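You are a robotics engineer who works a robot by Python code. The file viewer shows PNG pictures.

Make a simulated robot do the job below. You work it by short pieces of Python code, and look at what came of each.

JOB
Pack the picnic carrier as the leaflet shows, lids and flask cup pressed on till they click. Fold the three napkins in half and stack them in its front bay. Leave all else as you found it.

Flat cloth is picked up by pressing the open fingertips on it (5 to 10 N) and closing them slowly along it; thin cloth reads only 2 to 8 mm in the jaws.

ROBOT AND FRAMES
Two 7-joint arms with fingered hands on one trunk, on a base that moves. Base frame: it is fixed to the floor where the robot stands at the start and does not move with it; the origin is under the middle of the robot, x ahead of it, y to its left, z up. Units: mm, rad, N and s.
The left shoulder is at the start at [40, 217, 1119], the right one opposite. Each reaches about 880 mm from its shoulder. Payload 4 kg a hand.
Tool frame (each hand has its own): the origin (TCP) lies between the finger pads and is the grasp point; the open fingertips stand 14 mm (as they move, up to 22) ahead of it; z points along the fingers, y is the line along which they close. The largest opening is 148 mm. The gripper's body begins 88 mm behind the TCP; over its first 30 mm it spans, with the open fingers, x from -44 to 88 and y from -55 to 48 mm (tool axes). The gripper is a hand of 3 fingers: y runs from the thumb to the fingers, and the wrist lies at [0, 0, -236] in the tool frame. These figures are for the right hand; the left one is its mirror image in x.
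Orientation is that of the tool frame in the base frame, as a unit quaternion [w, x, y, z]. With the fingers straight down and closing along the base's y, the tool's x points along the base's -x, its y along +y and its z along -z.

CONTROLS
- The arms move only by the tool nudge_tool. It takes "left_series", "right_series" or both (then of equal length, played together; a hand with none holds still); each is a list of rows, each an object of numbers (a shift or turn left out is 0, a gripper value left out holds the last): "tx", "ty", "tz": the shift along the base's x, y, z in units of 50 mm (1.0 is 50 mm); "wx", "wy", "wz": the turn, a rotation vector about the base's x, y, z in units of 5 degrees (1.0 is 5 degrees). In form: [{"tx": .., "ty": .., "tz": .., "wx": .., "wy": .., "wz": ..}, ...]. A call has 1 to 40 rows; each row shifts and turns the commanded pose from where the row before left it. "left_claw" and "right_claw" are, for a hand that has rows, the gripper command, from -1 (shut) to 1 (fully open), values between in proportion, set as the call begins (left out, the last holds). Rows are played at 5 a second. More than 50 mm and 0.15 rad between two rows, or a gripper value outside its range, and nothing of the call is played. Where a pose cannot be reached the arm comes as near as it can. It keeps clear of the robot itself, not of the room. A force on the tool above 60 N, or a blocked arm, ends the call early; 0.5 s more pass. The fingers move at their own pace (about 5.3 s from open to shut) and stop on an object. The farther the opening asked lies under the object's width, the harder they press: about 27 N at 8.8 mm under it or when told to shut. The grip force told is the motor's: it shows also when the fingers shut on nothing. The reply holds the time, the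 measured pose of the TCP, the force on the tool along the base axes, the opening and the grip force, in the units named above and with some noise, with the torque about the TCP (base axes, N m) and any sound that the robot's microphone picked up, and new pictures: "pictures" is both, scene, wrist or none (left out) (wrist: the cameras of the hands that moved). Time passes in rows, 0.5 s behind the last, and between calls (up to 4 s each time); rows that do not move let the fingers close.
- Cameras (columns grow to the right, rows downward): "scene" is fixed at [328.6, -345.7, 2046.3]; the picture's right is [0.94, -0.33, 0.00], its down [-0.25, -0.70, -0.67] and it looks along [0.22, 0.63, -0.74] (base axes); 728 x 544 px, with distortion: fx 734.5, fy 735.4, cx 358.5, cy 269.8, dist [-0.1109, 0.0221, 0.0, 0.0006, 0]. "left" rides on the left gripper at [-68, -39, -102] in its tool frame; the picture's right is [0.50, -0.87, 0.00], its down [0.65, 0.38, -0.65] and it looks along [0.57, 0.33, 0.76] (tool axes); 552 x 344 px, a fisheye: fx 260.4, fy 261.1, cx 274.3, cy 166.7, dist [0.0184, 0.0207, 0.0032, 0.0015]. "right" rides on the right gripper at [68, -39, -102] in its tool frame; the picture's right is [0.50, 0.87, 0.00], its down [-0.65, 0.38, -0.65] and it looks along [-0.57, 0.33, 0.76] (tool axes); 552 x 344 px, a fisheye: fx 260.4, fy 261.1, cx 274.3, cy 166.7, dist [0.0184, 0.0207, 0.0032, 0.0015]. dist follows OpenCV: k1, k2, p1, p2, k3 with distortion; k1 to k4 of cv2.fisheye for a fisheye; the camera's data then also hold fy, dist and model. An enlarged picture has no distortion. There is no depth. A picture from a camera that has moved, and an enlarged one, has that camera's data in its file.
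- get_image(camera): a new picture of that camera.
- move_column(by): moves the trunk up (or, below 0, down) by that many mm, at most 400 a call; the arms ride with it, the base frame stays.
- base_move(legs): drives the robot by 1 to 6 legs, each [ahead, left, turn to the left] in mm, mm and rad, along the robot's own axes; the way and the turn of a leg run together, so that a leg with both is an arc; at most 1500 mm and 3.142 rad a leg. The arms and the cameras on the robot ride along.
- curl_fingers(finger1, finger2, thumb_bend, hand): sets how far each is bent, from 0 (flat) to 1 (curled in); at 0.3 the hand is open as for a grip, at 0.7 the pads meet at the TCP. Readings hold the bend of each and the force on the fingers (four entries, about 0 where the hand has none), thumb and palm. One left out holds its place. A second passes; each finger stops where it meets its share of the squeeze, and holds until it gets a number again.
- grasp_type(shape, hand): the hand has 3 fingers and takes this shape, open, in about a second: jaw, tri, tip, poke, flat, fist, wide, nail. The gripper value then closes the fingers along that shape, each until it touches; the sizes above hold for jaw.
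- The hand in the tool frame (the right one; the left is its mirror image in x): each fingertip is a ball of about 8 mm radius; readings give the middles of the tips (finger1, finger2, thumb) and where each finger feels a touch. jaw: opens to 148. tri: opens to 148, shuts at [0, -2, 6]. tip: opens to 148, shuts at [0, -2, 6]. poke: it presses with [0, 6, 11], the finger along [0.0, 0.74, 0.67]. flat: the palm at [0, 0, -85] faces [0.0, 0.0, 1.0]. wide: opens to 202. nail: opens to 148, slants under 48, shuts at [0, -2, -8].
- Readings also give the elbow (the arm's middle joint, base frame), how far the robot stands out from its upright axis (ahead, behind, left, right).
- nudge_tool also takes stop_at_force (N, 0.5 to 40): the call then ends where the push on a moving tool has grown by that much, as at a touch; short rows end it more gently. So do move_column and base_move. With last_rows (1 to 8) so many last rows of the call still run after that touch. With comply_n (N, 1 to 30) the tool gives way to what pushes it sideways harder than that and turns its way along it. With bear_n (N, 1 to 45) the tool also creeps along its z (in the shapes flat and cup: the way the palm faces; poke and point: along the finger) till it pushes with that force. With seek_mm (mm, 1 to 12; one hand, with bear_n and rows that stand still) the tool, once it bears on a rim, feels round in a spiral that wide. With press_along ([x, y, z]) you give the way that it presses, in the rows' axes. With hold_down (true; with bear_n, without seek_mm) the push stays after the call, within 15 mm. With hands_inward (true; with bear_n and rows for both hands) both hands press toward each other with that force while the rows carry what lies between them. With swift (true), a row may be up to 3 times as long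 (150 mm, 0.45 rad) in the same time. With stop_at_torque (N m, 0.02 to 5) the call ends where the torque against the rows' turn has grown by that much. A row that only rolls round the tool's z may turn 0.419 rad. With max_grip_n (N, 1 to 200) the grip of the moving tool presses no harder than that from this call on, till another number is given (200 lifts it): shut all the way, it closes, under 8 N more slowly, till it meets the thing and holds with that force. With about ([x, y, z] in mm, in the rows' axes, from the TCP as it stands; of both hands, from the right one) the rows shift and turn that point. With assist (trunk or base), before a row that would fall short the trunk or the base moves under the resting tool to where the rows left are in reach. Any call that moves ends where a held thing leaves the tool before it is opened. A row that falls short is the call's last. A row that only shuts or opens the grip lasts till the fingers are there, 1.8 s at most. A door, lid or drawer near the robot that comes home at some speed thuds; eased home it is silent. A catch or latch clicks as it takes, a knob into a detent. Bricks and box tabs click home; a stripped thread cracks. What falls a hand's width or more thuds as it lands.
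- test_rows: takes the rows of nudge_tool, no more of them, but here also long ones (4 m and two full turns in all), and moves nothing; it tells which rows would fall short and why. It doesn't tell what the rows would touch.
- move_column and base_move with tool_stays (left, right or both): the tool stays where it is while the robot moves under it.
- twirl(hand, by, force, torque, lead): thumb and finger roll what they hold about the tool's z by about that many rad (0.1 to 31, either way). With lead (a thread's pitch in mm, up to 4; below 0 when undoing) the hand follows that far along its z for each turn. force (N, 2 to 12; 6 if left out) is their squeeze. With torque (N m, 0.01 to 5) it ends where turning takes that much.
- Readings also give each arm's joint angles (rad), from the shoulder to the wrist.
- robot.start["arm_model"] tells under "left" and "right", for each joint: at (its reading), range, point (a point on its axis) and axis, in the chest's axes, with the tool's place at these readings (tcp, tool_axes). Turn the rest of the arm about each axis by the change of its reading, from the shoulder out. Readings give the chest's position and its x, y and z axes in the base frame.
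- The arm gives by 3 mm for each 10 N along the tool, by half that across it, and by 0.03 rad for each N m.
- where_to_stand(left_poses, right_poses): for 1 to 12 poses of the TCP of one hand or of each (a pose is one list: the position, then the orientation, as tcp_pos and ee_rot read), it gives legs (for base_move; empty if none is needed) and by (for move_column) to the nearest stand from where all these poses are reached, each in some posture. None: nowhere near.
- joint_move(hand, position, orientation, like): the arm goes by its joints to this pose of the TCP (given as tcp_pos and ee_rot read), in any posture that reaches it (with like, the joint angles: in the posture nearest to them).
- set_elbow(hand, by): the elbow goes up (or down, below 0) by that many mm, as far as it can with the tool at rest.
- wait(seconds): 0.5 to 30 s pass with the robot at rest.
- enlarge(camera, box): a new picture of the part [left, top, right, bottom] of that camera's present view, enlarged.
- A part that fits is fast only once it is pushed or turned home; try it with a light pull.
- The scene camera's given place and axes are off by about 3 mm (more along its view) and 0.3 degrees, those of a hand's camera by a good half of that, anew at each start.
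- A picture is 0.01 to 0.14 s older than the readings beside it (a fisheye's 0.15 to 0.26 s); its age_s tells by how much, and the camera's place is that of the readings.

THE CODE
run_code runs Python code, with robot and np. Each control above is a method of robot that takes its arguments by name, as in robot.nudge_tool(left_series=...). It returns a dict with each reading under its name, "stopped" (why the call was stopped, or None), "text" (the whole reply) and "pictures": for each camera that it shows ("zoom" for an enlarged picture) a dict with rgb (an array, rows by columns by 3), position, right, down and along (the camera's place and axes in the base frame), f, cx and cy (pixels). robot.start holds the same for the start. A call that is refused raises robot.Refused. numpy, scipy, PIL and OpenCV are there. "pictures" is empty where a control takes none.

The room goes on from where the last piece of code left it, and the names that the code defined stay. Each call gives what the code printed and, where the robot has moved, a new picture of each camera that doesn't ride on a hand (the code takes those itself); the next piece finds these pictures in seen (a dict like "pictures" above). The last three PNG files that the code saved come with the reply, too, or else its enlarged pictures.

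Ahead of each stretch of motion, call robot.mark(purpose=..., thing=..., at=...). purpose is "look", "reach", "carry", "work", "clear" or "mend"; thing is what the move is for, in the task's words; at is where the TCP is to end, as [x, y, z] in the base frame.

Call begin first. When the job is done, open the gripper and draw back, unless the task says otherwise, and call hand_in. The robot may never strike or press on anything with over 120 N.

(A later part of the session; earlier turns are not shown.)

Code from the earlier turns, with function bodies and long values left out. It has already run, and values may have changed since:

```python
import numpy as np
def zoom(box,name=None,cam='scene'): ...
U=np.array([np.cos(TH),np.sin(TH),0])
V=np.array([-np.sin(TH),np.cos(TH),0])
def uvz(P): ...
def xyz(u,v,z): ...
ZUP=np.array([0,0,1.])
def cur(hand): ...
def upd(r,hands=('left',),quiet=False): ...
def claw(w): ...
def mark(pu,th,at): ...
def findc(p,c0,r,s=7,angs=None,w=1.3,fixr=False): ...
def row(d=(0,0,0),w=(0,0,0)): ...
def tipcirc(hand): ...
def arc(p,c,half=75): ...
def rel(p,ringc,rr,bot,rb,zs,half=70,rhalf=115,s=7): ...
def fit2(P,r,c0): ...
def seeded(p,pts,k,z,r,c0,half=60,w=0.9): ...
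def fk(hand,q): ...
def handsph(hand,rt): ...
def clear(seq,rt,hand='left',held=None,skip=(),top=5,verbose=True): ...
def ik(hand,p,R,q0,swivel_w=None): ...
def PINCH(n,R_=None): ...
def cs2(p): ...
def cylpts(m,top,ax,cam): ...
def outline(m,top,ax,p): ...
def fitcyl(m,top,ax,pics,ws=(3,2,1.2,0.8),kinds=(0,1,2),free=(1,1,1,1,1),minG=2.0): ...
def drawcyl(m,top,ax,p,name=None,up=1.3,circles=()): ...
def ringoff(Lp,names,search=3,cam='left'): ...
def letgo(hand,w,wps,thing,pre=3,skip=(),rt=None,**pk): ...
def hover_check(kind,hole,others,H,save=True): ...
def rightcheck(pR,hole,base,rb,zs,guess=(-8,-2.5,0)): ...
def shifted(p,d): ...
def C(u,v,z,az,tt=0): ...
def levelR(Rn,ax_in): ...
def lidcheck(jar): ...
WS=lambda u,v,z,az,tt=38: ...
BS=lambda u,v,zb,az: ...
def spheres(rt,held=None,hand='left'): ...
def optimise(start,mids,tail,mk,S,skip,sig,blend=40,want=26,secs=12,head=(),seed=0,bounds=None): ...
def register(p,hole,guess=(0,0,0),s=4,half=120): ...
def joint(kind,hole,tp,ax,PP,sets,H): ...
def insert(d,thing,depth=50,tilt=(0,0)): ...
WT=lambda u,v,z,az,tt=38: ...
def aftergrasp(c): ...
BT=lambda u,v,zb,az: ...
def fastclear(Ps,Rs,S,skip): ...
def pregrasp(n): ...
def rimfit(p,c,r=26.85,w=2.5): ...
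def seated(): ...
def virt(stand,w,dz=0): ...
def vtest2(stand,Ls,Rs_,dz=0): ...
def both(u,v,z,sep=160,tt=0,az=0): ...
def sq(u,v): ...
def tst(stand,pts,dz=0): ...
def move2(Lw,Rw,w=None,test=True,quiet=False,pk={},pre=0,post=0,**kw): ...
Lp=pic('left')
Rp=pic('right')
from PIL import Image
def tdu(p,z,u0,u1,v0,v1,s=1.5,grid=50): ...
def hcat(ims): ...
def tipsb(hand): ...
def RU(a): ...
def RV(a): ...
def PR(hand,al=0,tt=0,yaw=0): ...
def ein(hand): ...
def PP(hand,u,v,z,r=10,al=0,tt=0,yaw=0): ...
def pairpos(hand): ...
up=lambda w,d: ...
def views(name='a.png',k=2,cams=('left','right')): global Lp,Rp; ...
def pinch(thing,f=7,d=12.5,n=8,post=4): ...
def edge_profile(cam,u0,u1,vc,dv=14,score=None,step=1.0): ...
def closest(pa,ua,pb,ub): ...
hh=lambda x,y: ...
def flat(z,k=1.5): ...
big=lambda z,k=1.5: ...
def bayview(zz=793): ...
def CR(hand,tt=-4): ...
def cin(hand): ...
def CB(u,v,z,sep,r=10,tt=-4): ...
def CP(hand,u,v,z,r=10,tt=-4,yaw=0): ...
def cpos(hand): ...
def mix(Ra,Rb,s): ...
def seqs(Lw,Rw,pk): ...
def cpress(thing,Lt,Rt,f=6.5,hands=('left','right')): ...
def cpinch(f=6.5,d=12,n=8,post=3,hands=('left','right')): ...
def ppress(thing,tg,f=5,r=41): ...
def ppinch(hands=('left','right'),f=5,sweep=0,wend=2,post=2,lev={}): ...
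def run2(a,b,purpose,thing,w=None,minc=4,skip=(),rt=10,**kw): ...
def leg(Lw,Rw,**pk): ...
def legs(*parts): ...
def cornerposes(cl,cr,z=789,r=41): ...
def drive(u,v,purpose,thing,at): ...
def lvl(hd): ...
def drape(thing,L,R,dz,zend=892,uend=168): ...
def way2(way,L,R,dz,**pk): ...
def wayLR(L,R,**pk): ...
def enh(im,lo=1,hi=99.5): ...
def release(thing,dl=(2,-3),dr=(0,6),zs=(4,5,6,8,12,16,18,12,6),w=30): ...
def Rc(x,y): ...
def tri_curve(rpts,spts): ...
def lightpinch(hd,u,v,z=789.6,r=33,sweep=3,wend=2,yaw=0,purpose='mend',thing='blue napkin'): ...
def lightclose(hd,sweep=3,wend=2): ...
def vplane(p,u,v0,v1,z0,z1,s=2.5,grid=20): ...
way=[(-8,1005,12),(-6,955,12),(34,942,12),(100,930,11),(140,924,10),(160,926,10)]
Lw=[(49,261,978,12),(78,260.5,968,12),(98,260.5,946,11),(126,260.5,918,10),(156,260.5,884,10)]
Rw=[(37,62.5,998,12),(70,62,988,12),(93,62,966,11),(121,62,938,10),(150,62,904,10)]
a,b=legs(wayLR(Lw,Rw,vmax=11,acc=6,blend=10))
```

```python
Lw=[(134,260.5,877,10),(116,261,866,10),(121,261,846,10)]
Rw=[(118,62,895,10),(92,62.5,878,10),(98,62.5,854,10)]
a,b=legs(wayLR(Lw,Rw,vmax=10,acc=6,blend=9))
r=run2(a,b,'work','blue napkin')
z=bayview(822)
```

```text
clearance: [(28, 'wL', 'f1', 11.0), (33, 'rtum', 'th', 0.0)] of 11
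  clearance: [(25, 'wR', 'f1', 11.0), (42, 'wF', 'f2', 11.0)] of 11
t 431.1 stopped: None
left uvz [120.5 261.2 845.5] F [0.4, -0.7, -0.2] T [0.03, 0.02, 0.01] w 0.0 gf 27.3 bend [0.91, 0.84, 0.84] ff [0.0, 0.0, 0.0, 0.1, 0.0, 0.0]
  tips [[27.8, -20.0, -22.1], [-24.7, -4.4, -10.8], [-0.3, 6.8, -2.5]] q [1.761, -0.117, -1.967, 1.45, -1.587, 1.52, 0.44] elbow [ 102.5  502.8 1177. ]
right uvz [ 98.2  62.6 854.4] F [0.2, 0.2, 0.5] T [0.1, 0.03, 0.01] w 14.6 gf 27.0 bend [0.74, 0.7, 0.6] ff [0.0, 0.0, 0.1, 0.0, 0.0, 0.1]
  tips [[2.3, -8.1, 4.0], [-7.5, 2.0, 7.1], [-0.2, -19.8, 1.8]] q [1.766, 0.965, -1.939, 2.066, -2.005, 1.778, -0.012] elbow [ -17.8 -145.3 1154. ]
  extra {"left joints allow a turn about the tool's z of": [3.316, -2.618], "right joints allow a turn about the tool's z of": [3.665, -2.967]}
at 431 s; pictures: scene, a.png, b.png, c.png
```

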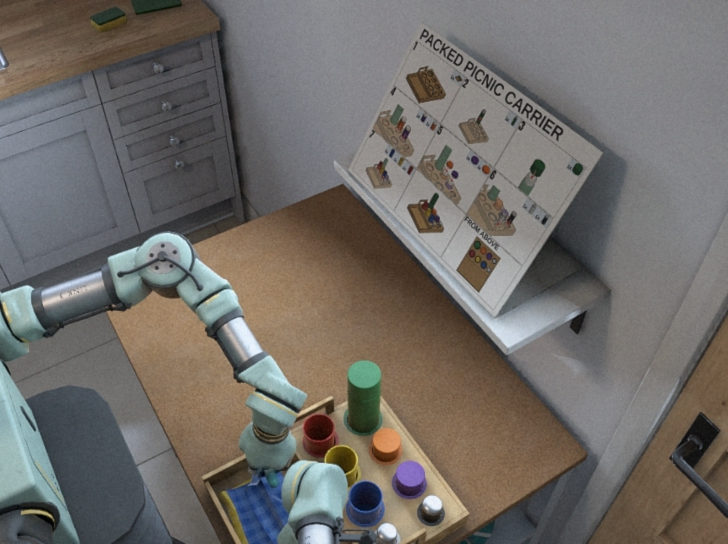

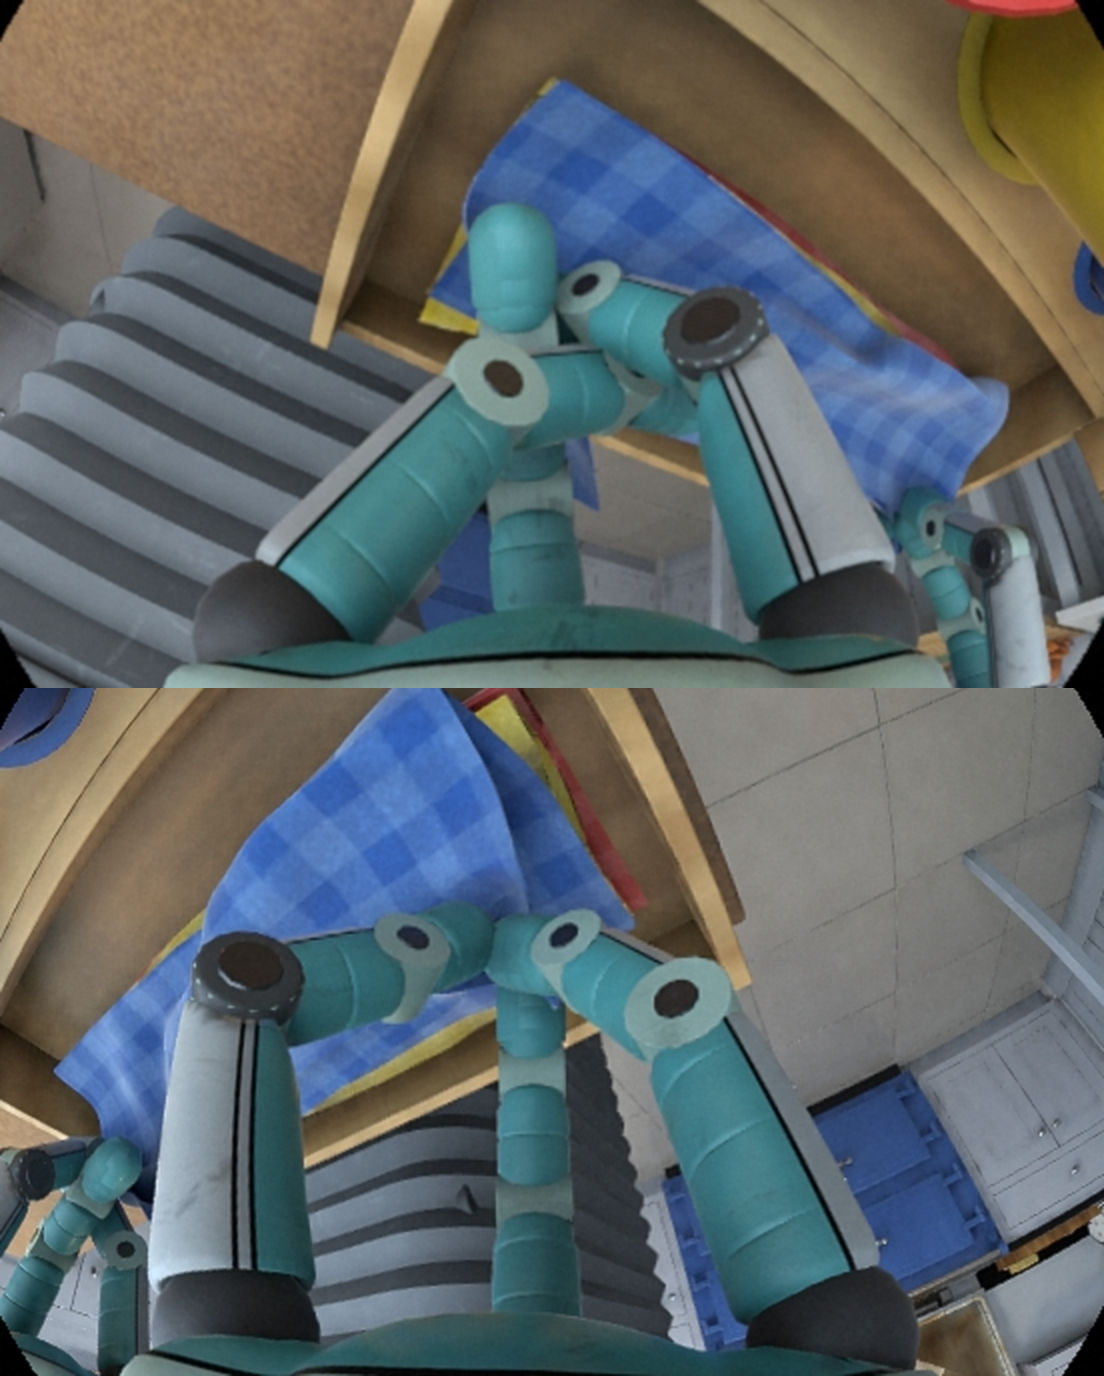

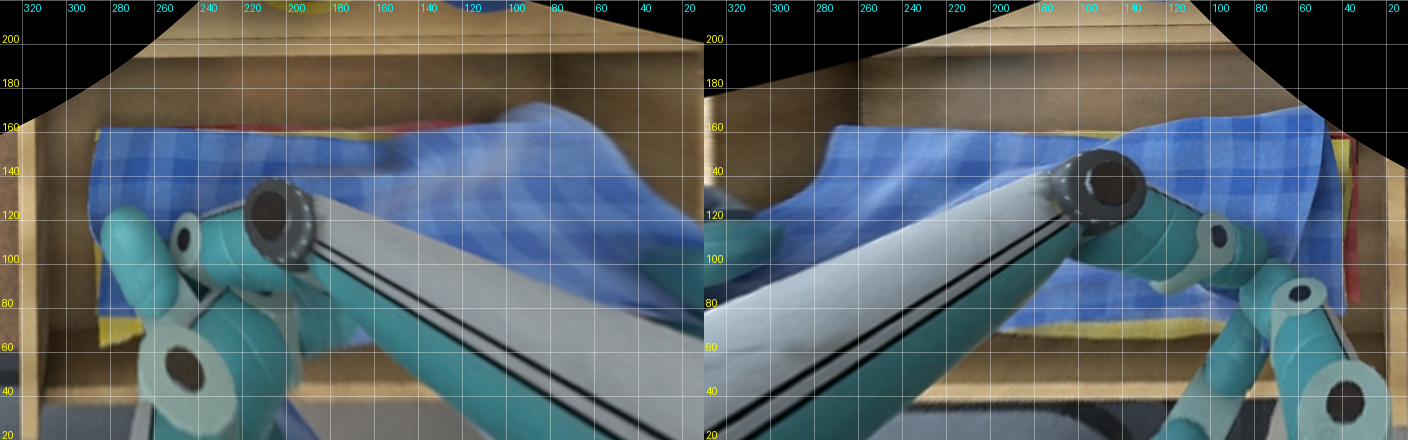

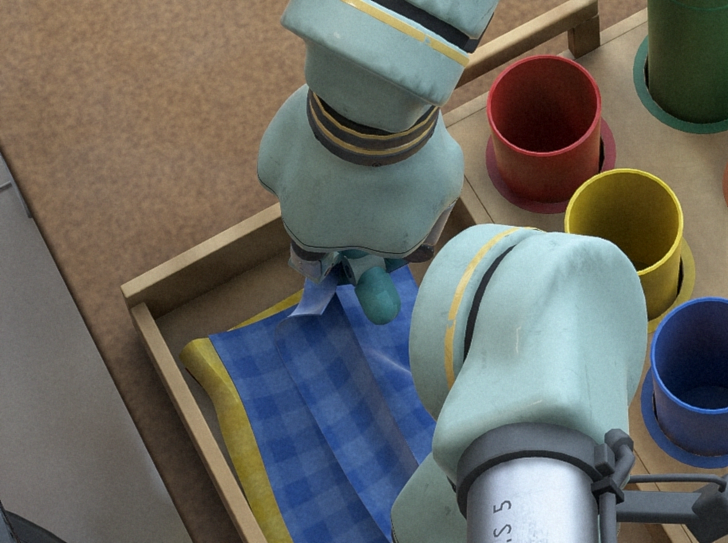

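```python
zf=zoom([210,465,300,544],'a.png')
t1=tdu(cs2(zf),822,30,190,150,310,4,10); t1.save('b.png')
hcat([Image.fromarray(zoom([0,150,130,280],None,'right')['rgb']),Image.fromarray(zoom([400,150,530,280],None,'left')['rgb'])]).save('c.png')
```

```text
at 431 s; pictures: a.png, b.png, c.png
```

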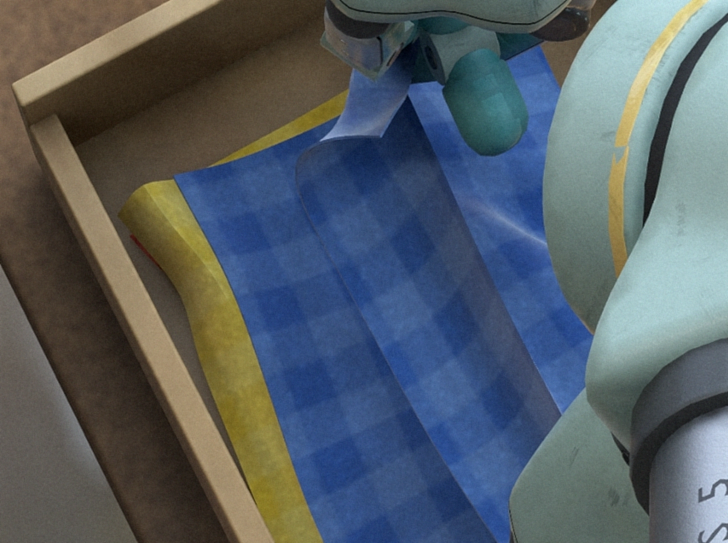

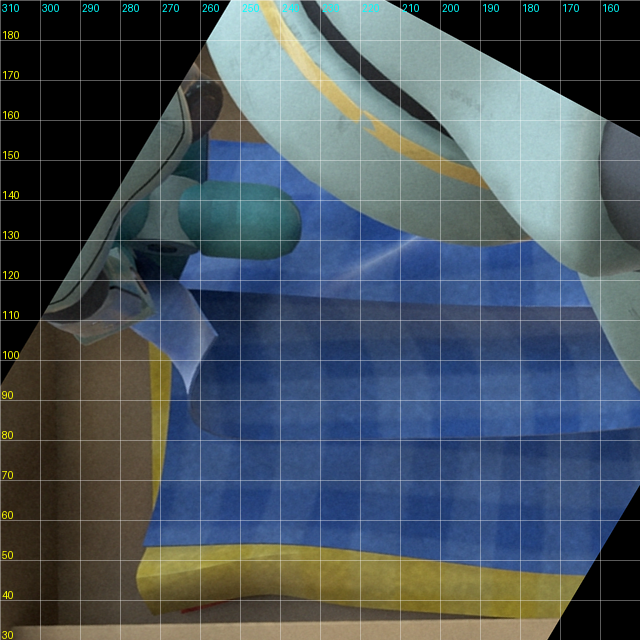

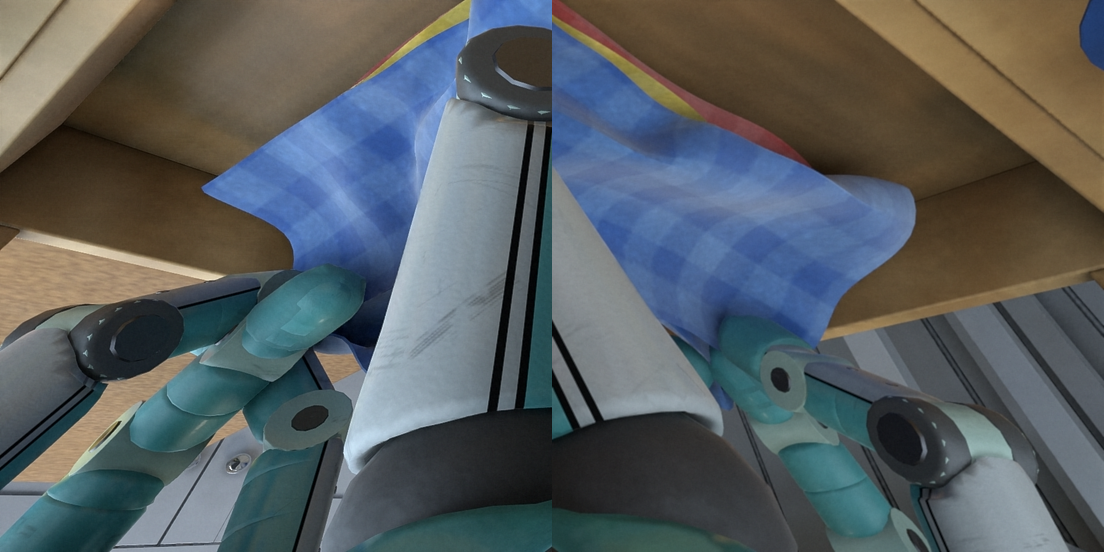

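```python
a,b=legs(wayLR([(114,262,831,10)],[(91,62,842,10)],vmax=6,acc=6))
r=run2(a,b,'work','blue napkin')
zf=zoom([210,465,300,544],None); t1=tdu(cs2(zf),822,30,190,150,310,4,10)
mark('work','blue napkin',cur('right')[0])
r=upd(robot.curl_fingers(hand='right',thumb_bend=0.53),('right',))
views(); t1.save('b.png')
hcat([Image.fromarray(zoom([215,90,325,200],None,'right')['rgb']),Image.fromarray(zoom([400,150,530,280],None,'left')['rgb'])]).save('c.png')
```

```text
clearance: [(20, 'wL', 'f1', 4.0), (25, 'floor', 'th', 4.0)] of 4
  clearance: [(19, 'wR', 'f1', 4.0), (31, 'wF', 'f2', 4.0)] of 4
t 432.6 stopped: None
left uvz [114.2 261.7 831.1] F [0.8, -1.0, 0.2] T [0.06, 0.09, 0.02] w 0.0 gf 26.5 bend [0.91, 0.84, 0.84] ff [0.1, 0.0, 0.1, 0.0, 0.0, 0.0]
  tips [[27.8, -20.0, -22.1], [-24.7, -4.4, -10.8], [-0.3, 6.8, -2.5]] q [1.742, -0.12, -1.979, 1.48, -1.611, 1.489, 0.49] elbow [ 103.5  502.5 1169. ]
right uvz [ 91.   62.8 841.6] F [0.0, 0.8, 0.5] T [0.01, 0.01, 0.01] w 14.6 gf 26.6 bend [0.74, 0.7, 0.6] ff [0.0, 0.0, 0.0, 0.0, 0.1, 0.0]
  tips [[2.3, -8.1, 4.0], [-7.5, 2.0, 7.1], [-0.2, -19.8, 1.8]] q [1.738, 0.969, -1.948, 2.086, -2.026, 1.759, 0.017] elbow [ -18.  -146.3 1147. ]
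  extra {"left joints allow a turn about the tool's z of": [3.316, -2.618], "right joints allow a turn about the tool's z of": [3.491, -3.142]}
t 434.0 stopped: None
right uvz [ 90.9  62.7 841.5] F [0.4, 0.2, 0.3] T [0.01, 0.06, -0.02] w 31.1 gf 0.3 bend [0.95, 0.87, 0.53] ff [0.1, 0.0, 0.0, 0.0, 0.1, 0.0]
  tips [[-31.1, -23.8, -30.2], [22.9, -10.1, -17.4], [0.3, -32.6, 1.9]] q [1.737, 0.969, -1.948, 2.086, -2.026, 1.759, 0.017] elbow [ -18.  -146.3 1147. ]
  extra {'left_mean force': [0.56, -0.45, 0.14], 'right_mean force': [0.3, 0.31, 0.44]}
at 434 s; pictures: scene, a.png, b.png, c.png
```

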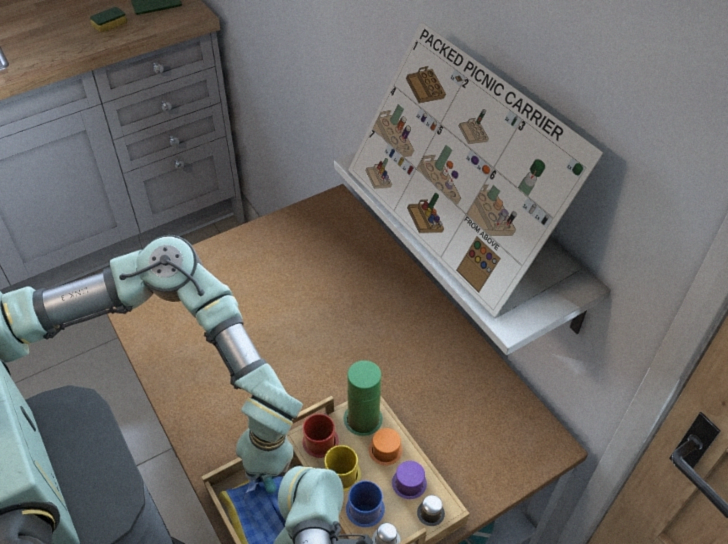

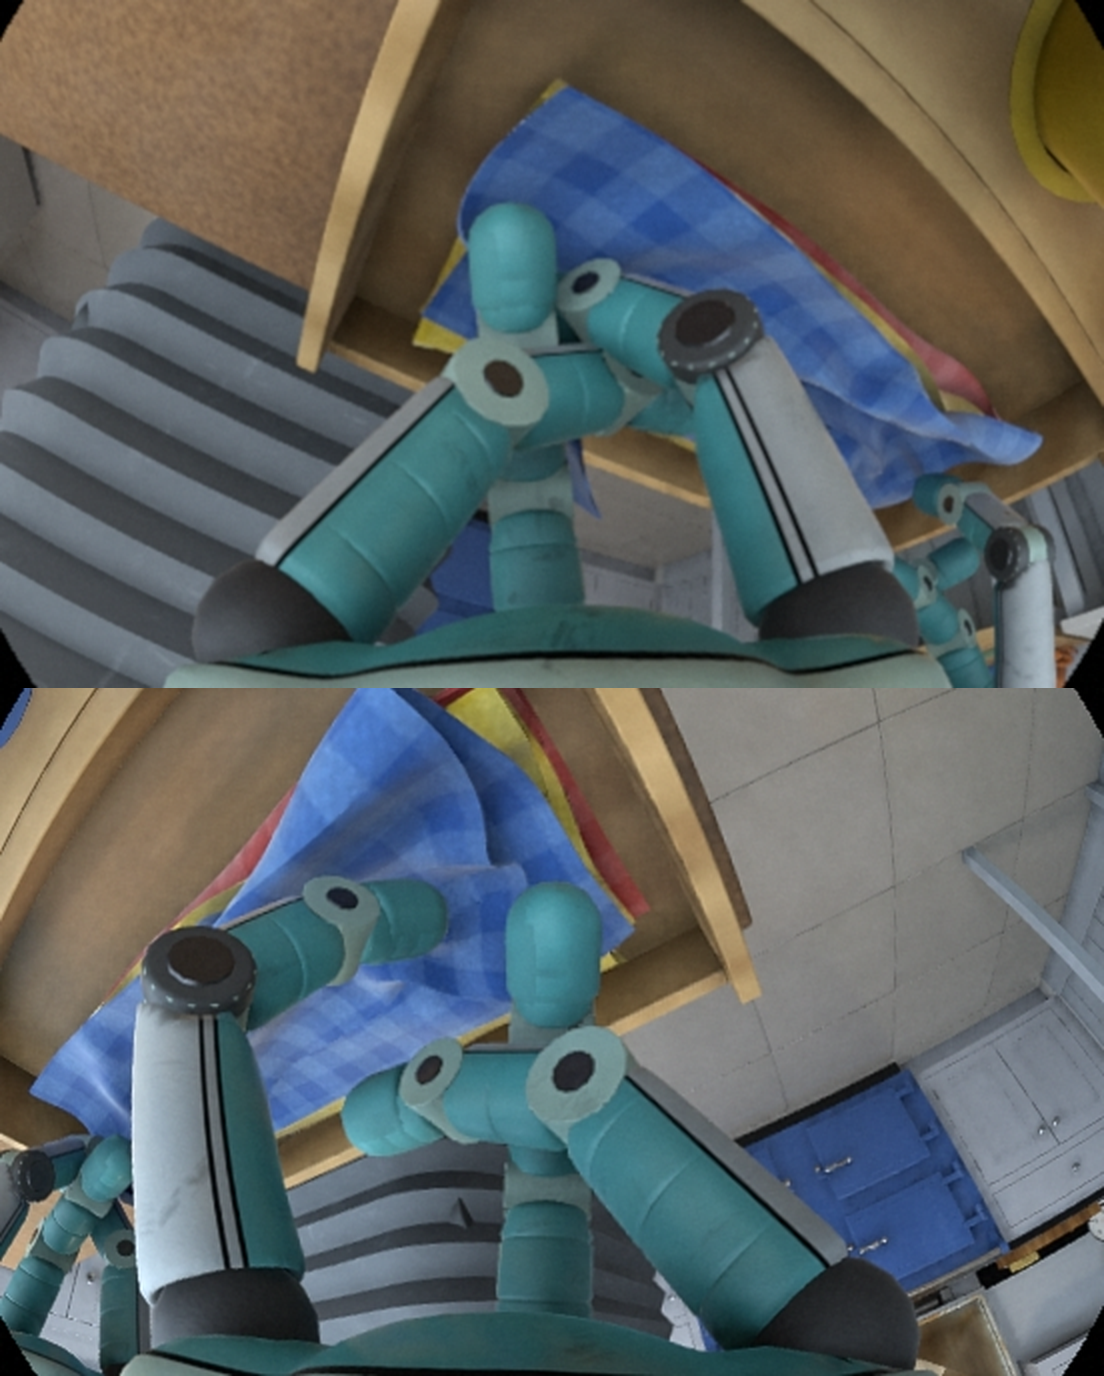

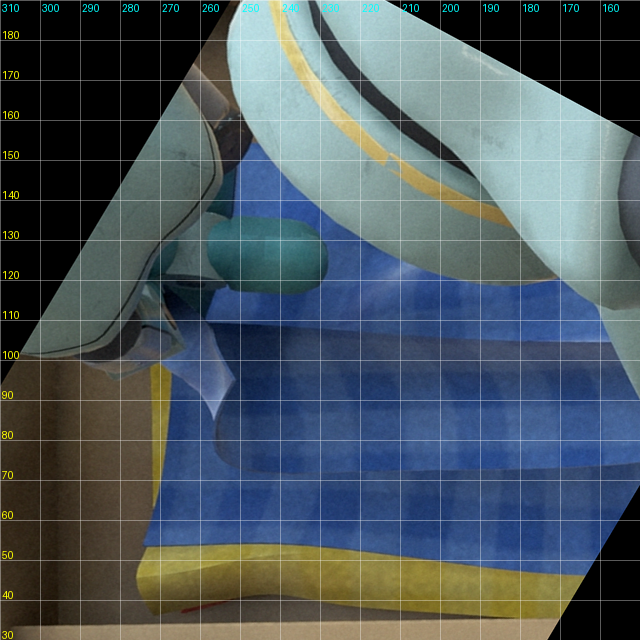

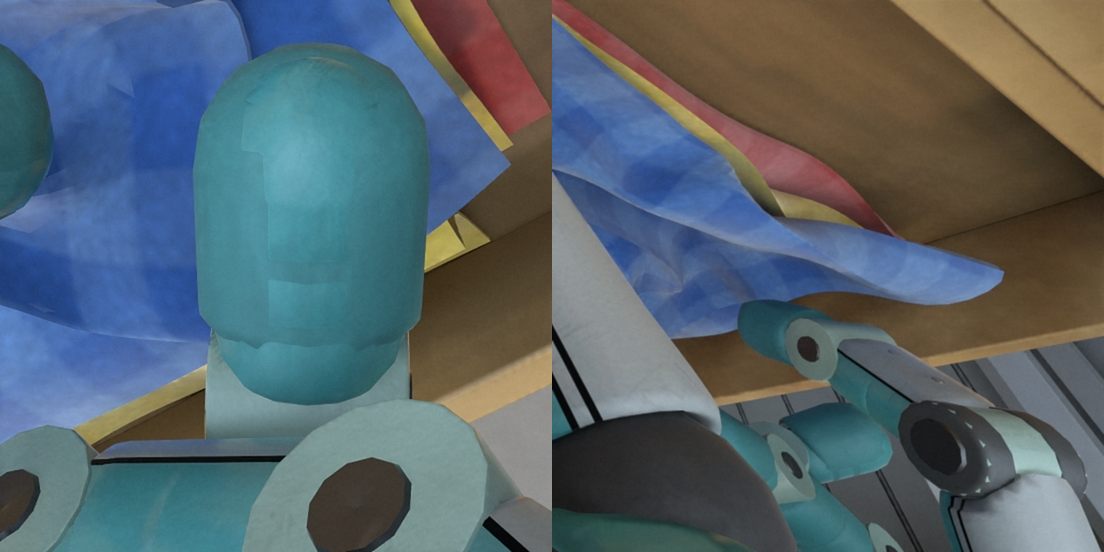

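```python
zf=zoom([210,465,300,544],'a.png'); t1=tdu(cs2(zf),822,30,190,150,310,4,10); t1.save('c.png')
hcat([tdu(Lp,820,20,220,10,330,2.2,20),tdu(Rp,820,20,220,10,330,2.2,20)]).save('b.png')
```

```text
at 434 s; pictures: a.png, c.png, b.png
```

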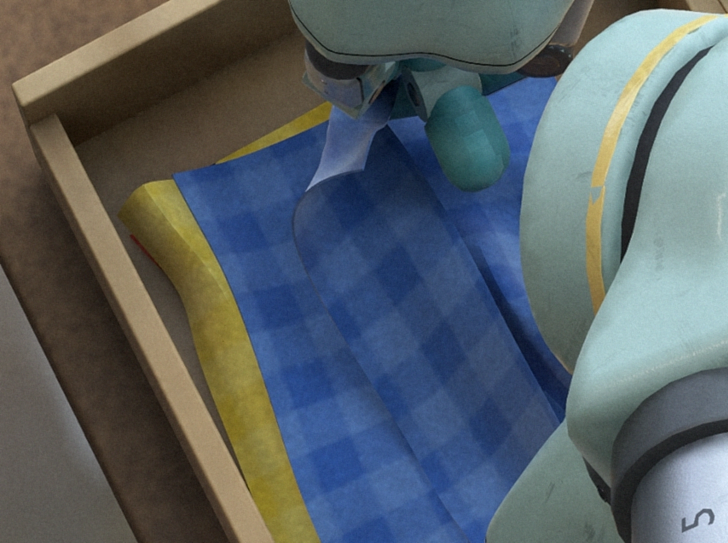

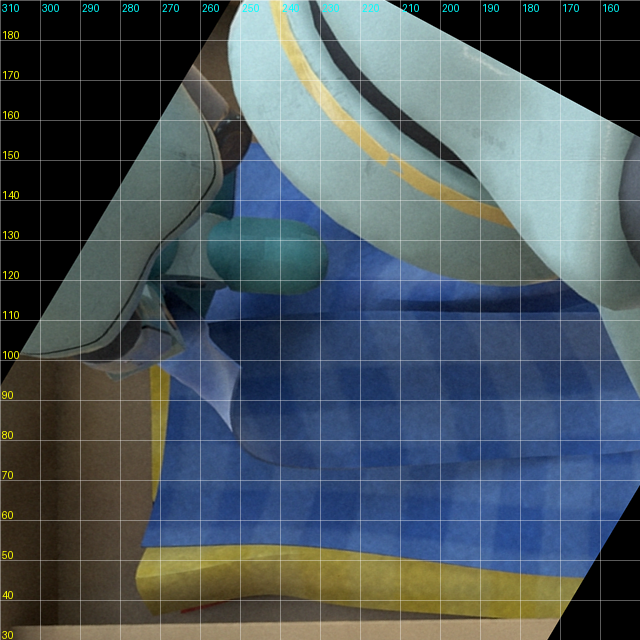

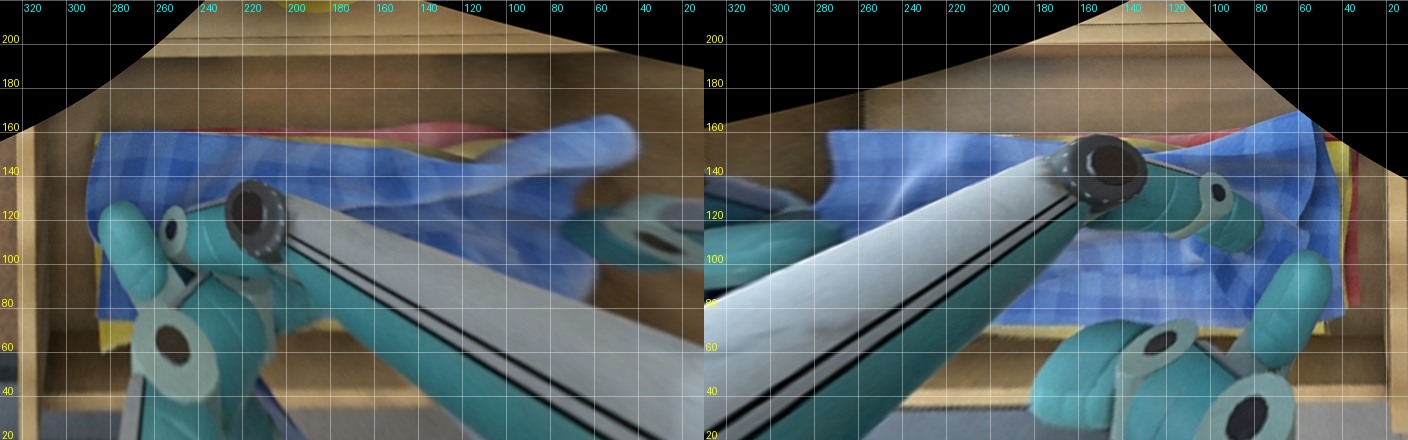

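```python
n=24
ra=[row(ZUP*4-U*1+V*1),row(ZUP*5-U*3+V*2),row(ZUP*4-U*3+V*3),row(ZUP*2-U*2+V*2),row(ZUP*1)]+[row(ZUP*0.3)]*11+[row(ZUP*s) for s in (3,6,10,14,16,14,9,4)]
rb=[row(ZUP*s) for s in (4,8,10,10,8,6,4,3)]+[row(ZUP*1)]*8+[row(ZUP*s) for s in (2,3,4,4,4,3,2,1)]
mark('clear','blue napkin',cur('left')[0]+ZUP*95)
r=upd(robot.nudge_tool(left_series=ra,right_series=rb,left_claw=claw(44),right_claw=claw(44)),('left','right'))
z=bayview(820)
```

```text
t 439.5 stopped: None
left uvz [105.3 270.6 926.7] F [0.1, 0.0, -0.5] T [0.01, 0.0, -0.03] w 43.4 gf 0.0 bend [0.58, 0.58, 0.58] ff [0.0, 0.0, 0.1, 0.0, 0.1, 0.0]
  tips [[-26.7, 13.8, 5.7], [26.1, 15.2, 6.1], [-0.2, -29.7, 5.9]] q [1.918, -0.065, -1.88, 1.552, -1.52, 1.616, 0.442] elbow [  90.9  521.3 1235. ]
right uvz [ 90.5  62.1 925.4] F [0.3, -0.1, -0.3] T [0.02, 0.06, -0.02] w 42.3 gf 0.0 bend [0.58, 0.58, 0.59] ff [0.0, 0.0, 0.1, 0.0, 0.0, 0.1]
  tips [[25.5, 15.2, 6.0], [-25.8, 14.8, 5.9], [-0.1, -30.2, 5.9]] q [1.927, 0.979, -1.902, 2.089, -1.93, 1.944, -0.089] elbow [ -29.6 -148.1 1190. ]
  extra {"left joints allow a turn about the tool's z of": [3.316, -2.618], "right joints allow a turn about the tool's z of": [3.665, -2.967]}
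at 439 s; pictures: scene, a.png, b.png, c.png
```

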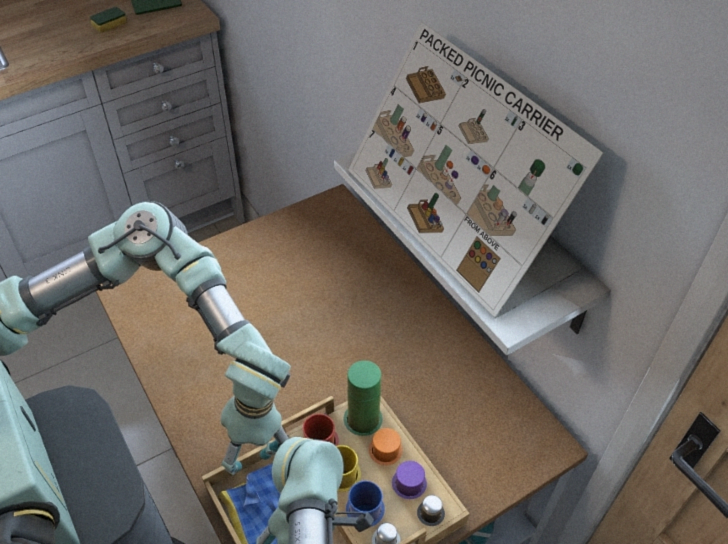

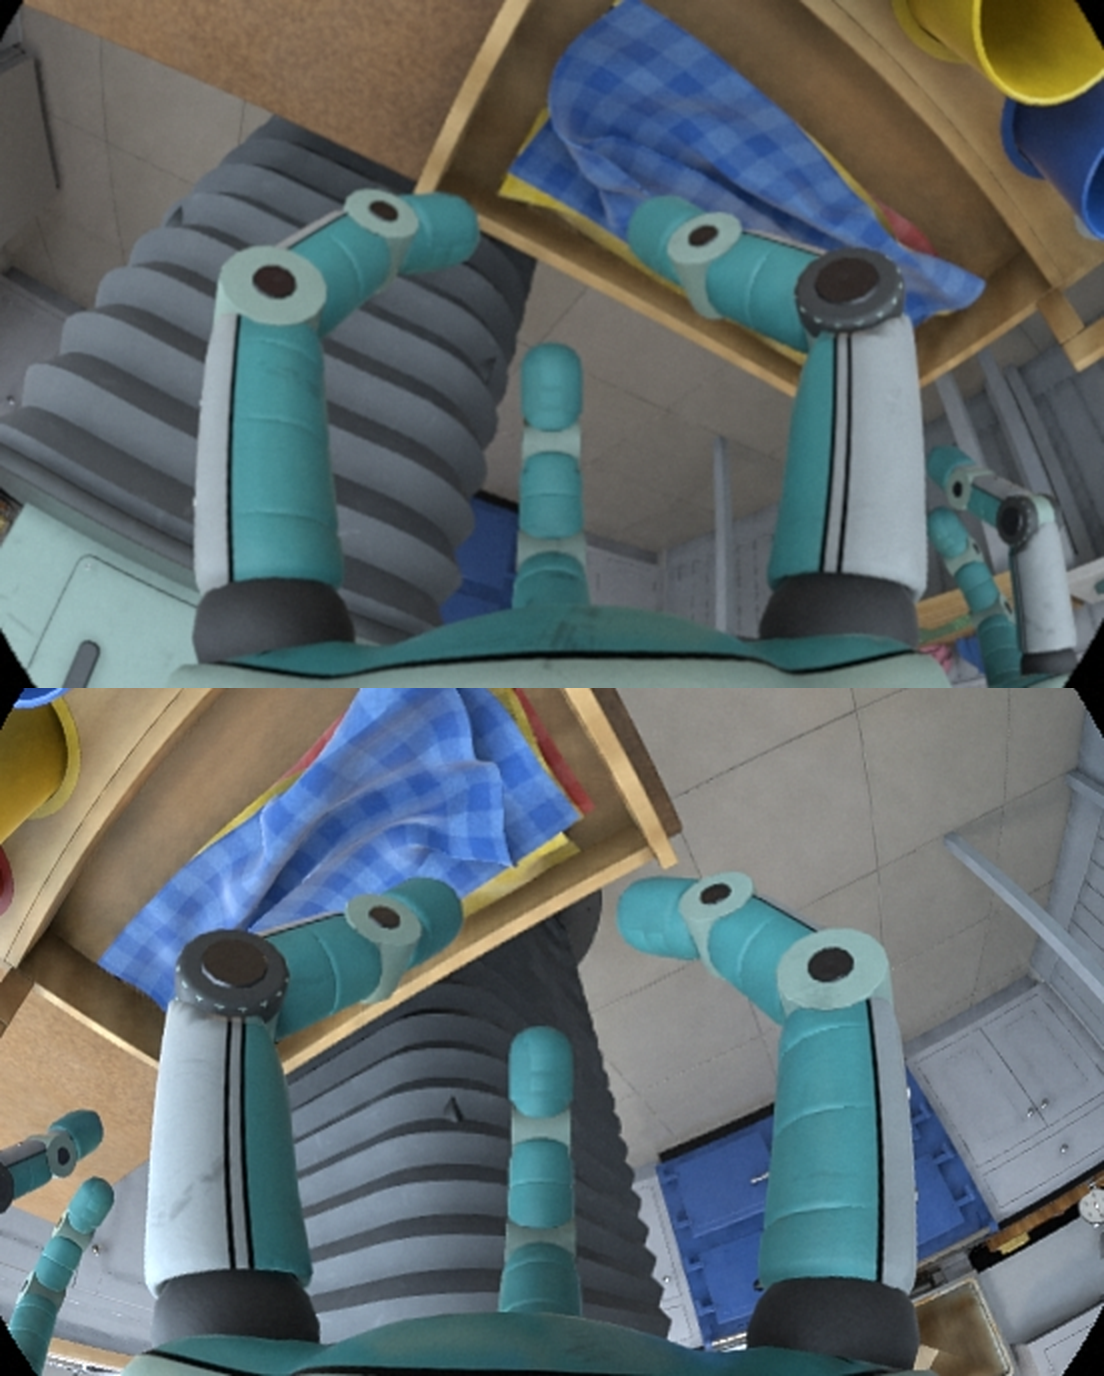

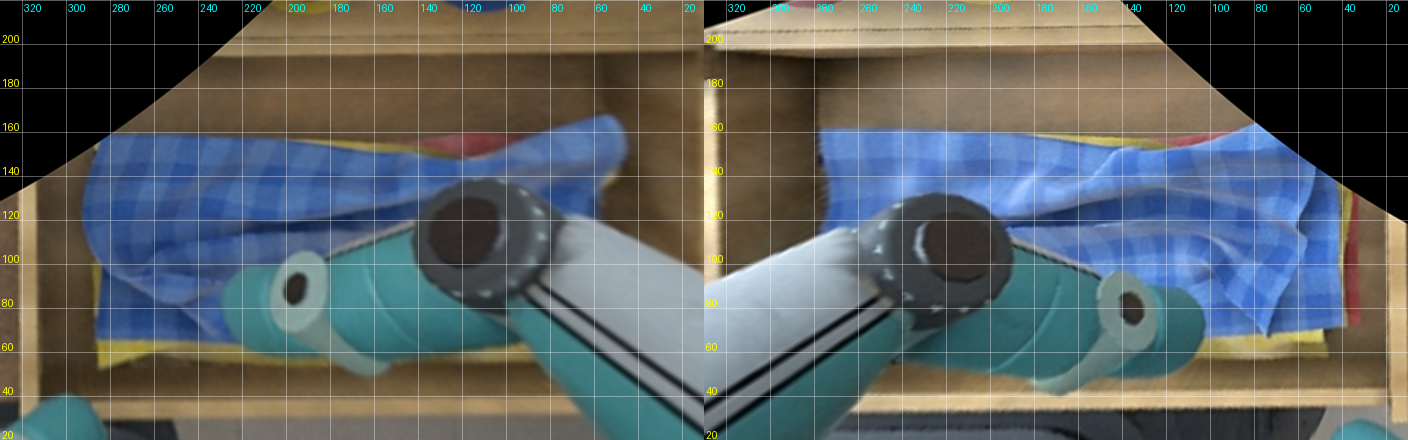

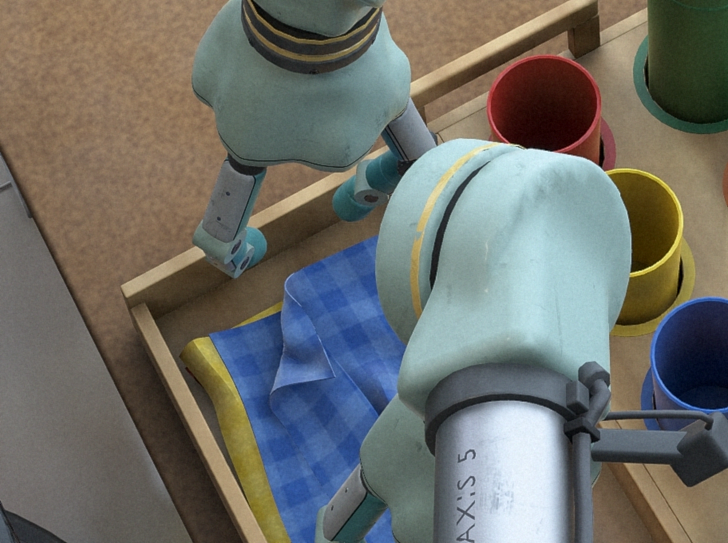

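```python
zf=zoom([225,462,295,532],None); zl=zoom([255,40,345,130],None,'left'); zr=zoom([195,0,305,110],None,'right')
hcat([Image.fromarray(zf['rgb']),Image.fromarray(zl['rgb'])]).save('a.png')
Image.fromarray(zr['rgb']).resize((828,828),Image.LANCZOS).save('b.png')
hcat([tdu(cs2(zf),825,30,170,170,310,4.5,10),tdu(Lp,825,30,170,170,310,4.5,10)]).save('c.png')
print(zf['rgb'].shape,zl['rgb'].shape)
```

```text
(543, 728, 3) (552, 552, 3)
at 439 s; pictures: a.png, b.png, c.png
```

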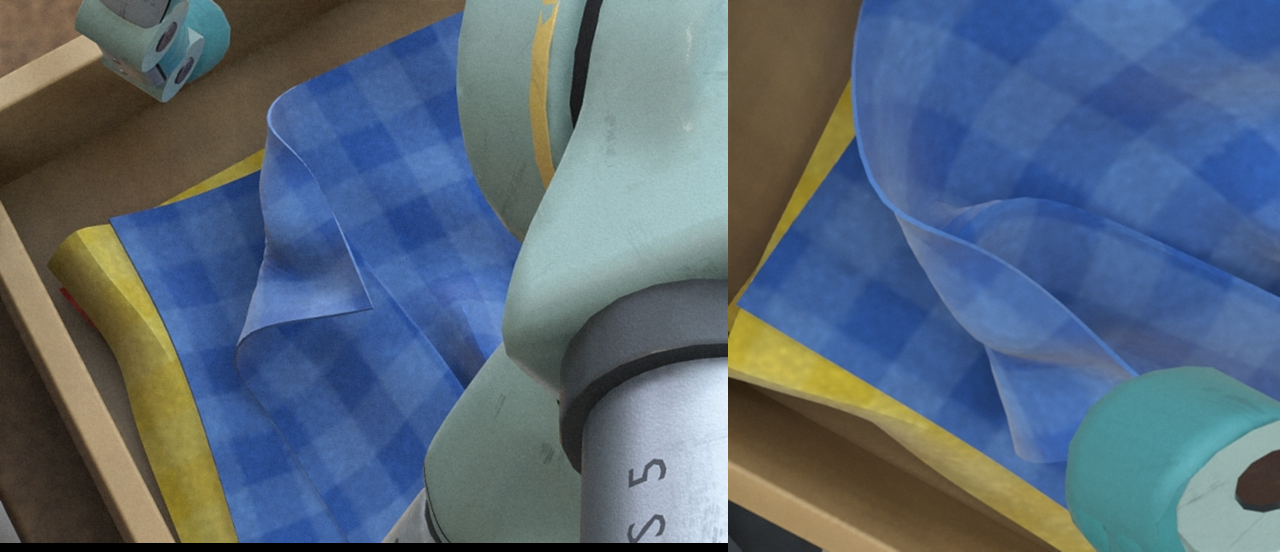

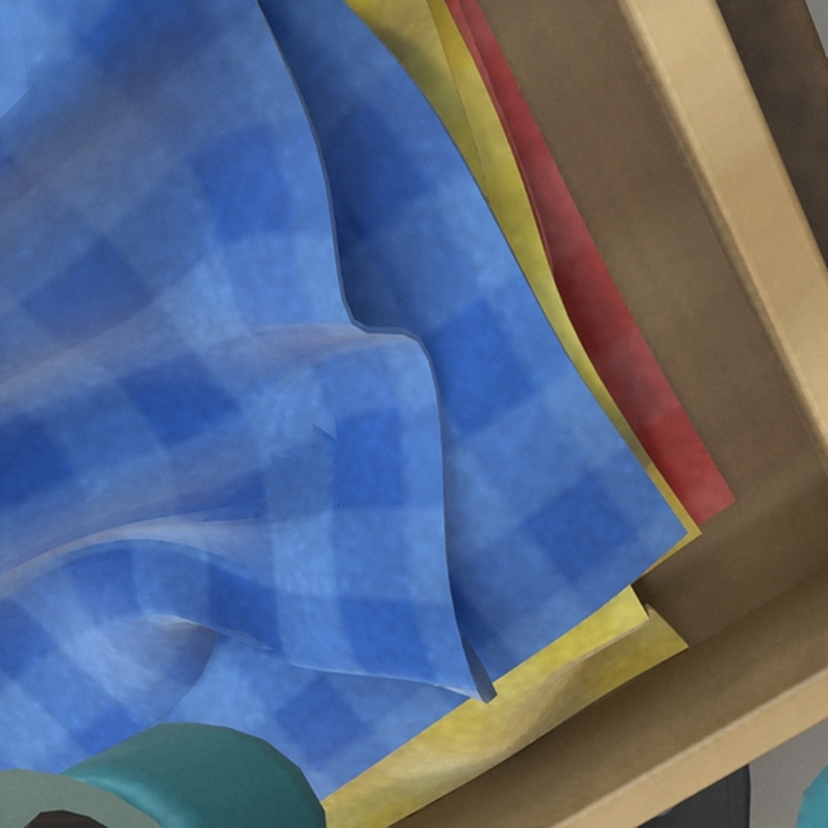

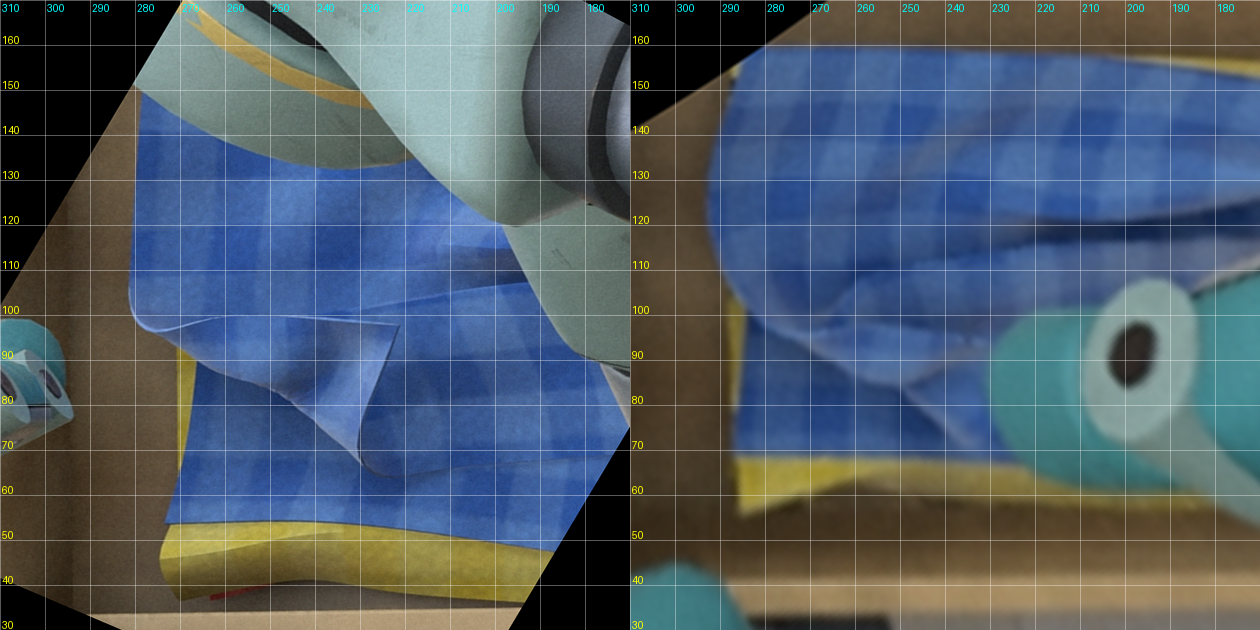

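```python
S2=cs2(zf)
def tri2(A,apts,B,bpts):
    sp=np.array(bpts,float); t=np.linspace(0,len(sp)-1,300); fine=np.c_[np.interp(t,range(len(sp)),sp[:,0]),np.interp(t,range(len(sp)),sp[:,1])]
    for q in apts:
        best=min(((closest(A,q,B,tuple(f)),np.round(f)) for f in fine),key=lambda c:c[0][1]); print(q,best)
Lc=lambda x,y:(x-728,y)
print('bottom corner',closest(S2,(111,218),zl,Lc(738,303)))
print('yellow corner',closest(S2,(48,262),zl,Lc(715,375)))
side=[Lc(*p) for p in [(853,60),(862,150),(890,208),(960,240),(1020,275),(1080,325),(1135,378),(1200,440)]]
tri2(S2,[(270,110),(280,140),(305,165),(330,205),(350,250),(372,307)],zl,side)
print('hinge/near edge'); tri2(S2,[(238,345),(240,385)],zl,[Lc(*p) for p in [(985,345),(1000,390),(1015,455),(1060,462)]])
print(np.round(uvz(np.array(zl['position'])),1))
# right cam view of the left corner, left cam view of the right corner
hcat([Image.fromarray(zoom([90,90,190,180],None,'right')['rgb']),Image.fromarray(zoom([400,100,500,190],None,'left')['rgb'])]).save('a.png')
```

```text
bottom corner (array([ 55.6, 284.3, 803.3]), np.float64(0.7))
yellow corner (array([ 38.6, 281.9, 801.8]), np.float64(0.7))
(270, 110) ((array([ 98.9, 282.3, 817.9]), np.float64(0.0)), array([132., 134.]))
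(280, 140) ((array([ 96.7, 269.5, 827. ]), np.float64(0.0)), array([192., 222.]))
(305, 165) ((array([ 98.9, 259.5, 829.4]), np.float64(0.0)), array([257., 255.]))
(330, 205) ((array([ 99.3, 246.1, 832.2]), np.float64(0.0)), array([334., 310.]))
(350, 250) ((array([ 98.1, 231.8, 835.9]), np.float64(0.0)), array([408., 379.]))
(372, 307) ((array([ 95.8, 217.1, 835.9]), np.float64(1.6)), array([472., 440.]))
hinge/near edge
(238, 345) ((array([ 67.3, 231.9, 819.4]), np.float64(0.0)), array([295., 456.]))
(240, 385) ((array([ 64.3, 226.2, 812. ]), np.float64(0.0)), array([315., 459.]))
[ 189.4  301.  1019.6]
at 439 s; pictures: a.png
```

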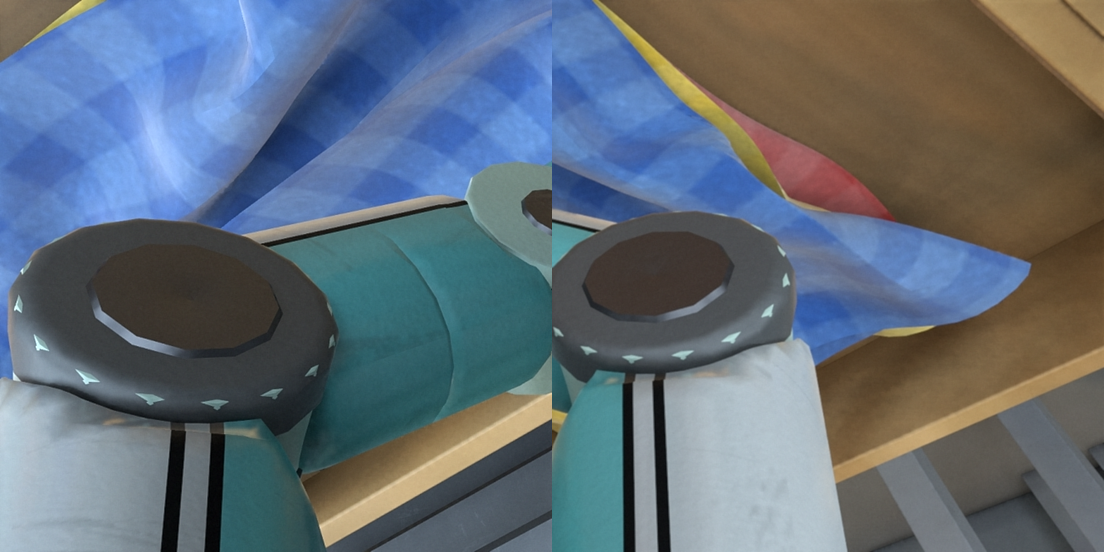

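```python
Rp_hi=Rp; zr_hi=zr
RLf=PR('left',0,0,-4)
Lt=xyz(83.5,237,835)
RRf=PR('right',0,0,0)
Lw=[(xyz(85,240,868),RLf),(Lt,RLf)]; Rw=[(xyz(86,72,880),RRf),(xyz(84,76,858),RRf)]
a,b=legs((Lw,Rw,dict(vmax=16,acc=7,blend=15)))
r=run2(a,b,'mend','blue napkin',w=50,rt=33,minc=0)
views()
for hd in ('left','right'): print(hd,np.round(uvz(tipsb(hd)),1).tolist())
zr2=zoom([195,70,325,200],None,'right'); zl2=zoom([215,70,345,200],None,'left')
hcat([Image.fromarray(zl2['rgb']),Image.fromarray(zr2['rgb'])]).save('b.png')
zf=zoom([215,455,305,544],'c.png')
```

```text
clearance: [(2, 'wF', 'f2', 8.7), (26, 'wL', 'f1', 8.7)] of 9
  clearance: [(18, 'wF', 'f2', 9.0), (21, 'wR', 'f1', 8.7)] of 9
t 441.8 stopped: None
left uvz [ 83.7 236.3 834.3] F [-0.2, -0.7, 0.4] T [0.13, -0.04, 0.01] w 49.3 gf 0.1 bend [0.56, 0.57, 0.57] ff [0.1, 0.0, 0.1, 0.0, 0.1, 0.1]
  tips [[-29.1, 15.9, 5.6], [28.1, 16.4, 6.1], [0.0, -33.7, 5.7]] q [1.787, -0.141, -1.951, 1.71, -1.78, 1.342, 0.791] elbow [  98.8  494.2 1184. ]
right uvz [ 85.   75.9 858.1] F [0.1, 0.1, 0.1] T [0.04, 0.01, -0.02] w 48.4 gf 0.1 bend [0.56, 0.56, 0.57] ff [0.0, 0.1, 0.1, 0.1, 0.1, 0.0]
  tips [[28.7, 17.2, 5.7], [-29.0, 16.9, 5.8], [0.1, -33.2, 6.2]] q [1.766, 1.063, -1.899, 2.276, -2.114, 1.662, 0.188] elbow [ -45.5 -166.3 1148. ]
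  extra {"left joints allow a turn about the tool's z of": [3.665, -2.793], "right joints allow a turn about the tool's z of": [2.967, -3.316]}
left [[86.9, 269.3, 828.6], [54.4, 222.2, 828.3], [111.6, 217.3, 828.6]]
right [[84.4, 42.5, 852.4], [56.0, 92.7, 852.1], [113.9, 92.3, 852.1]]
at 442 s; pictures: scene, a.png, b.png, c.png
```

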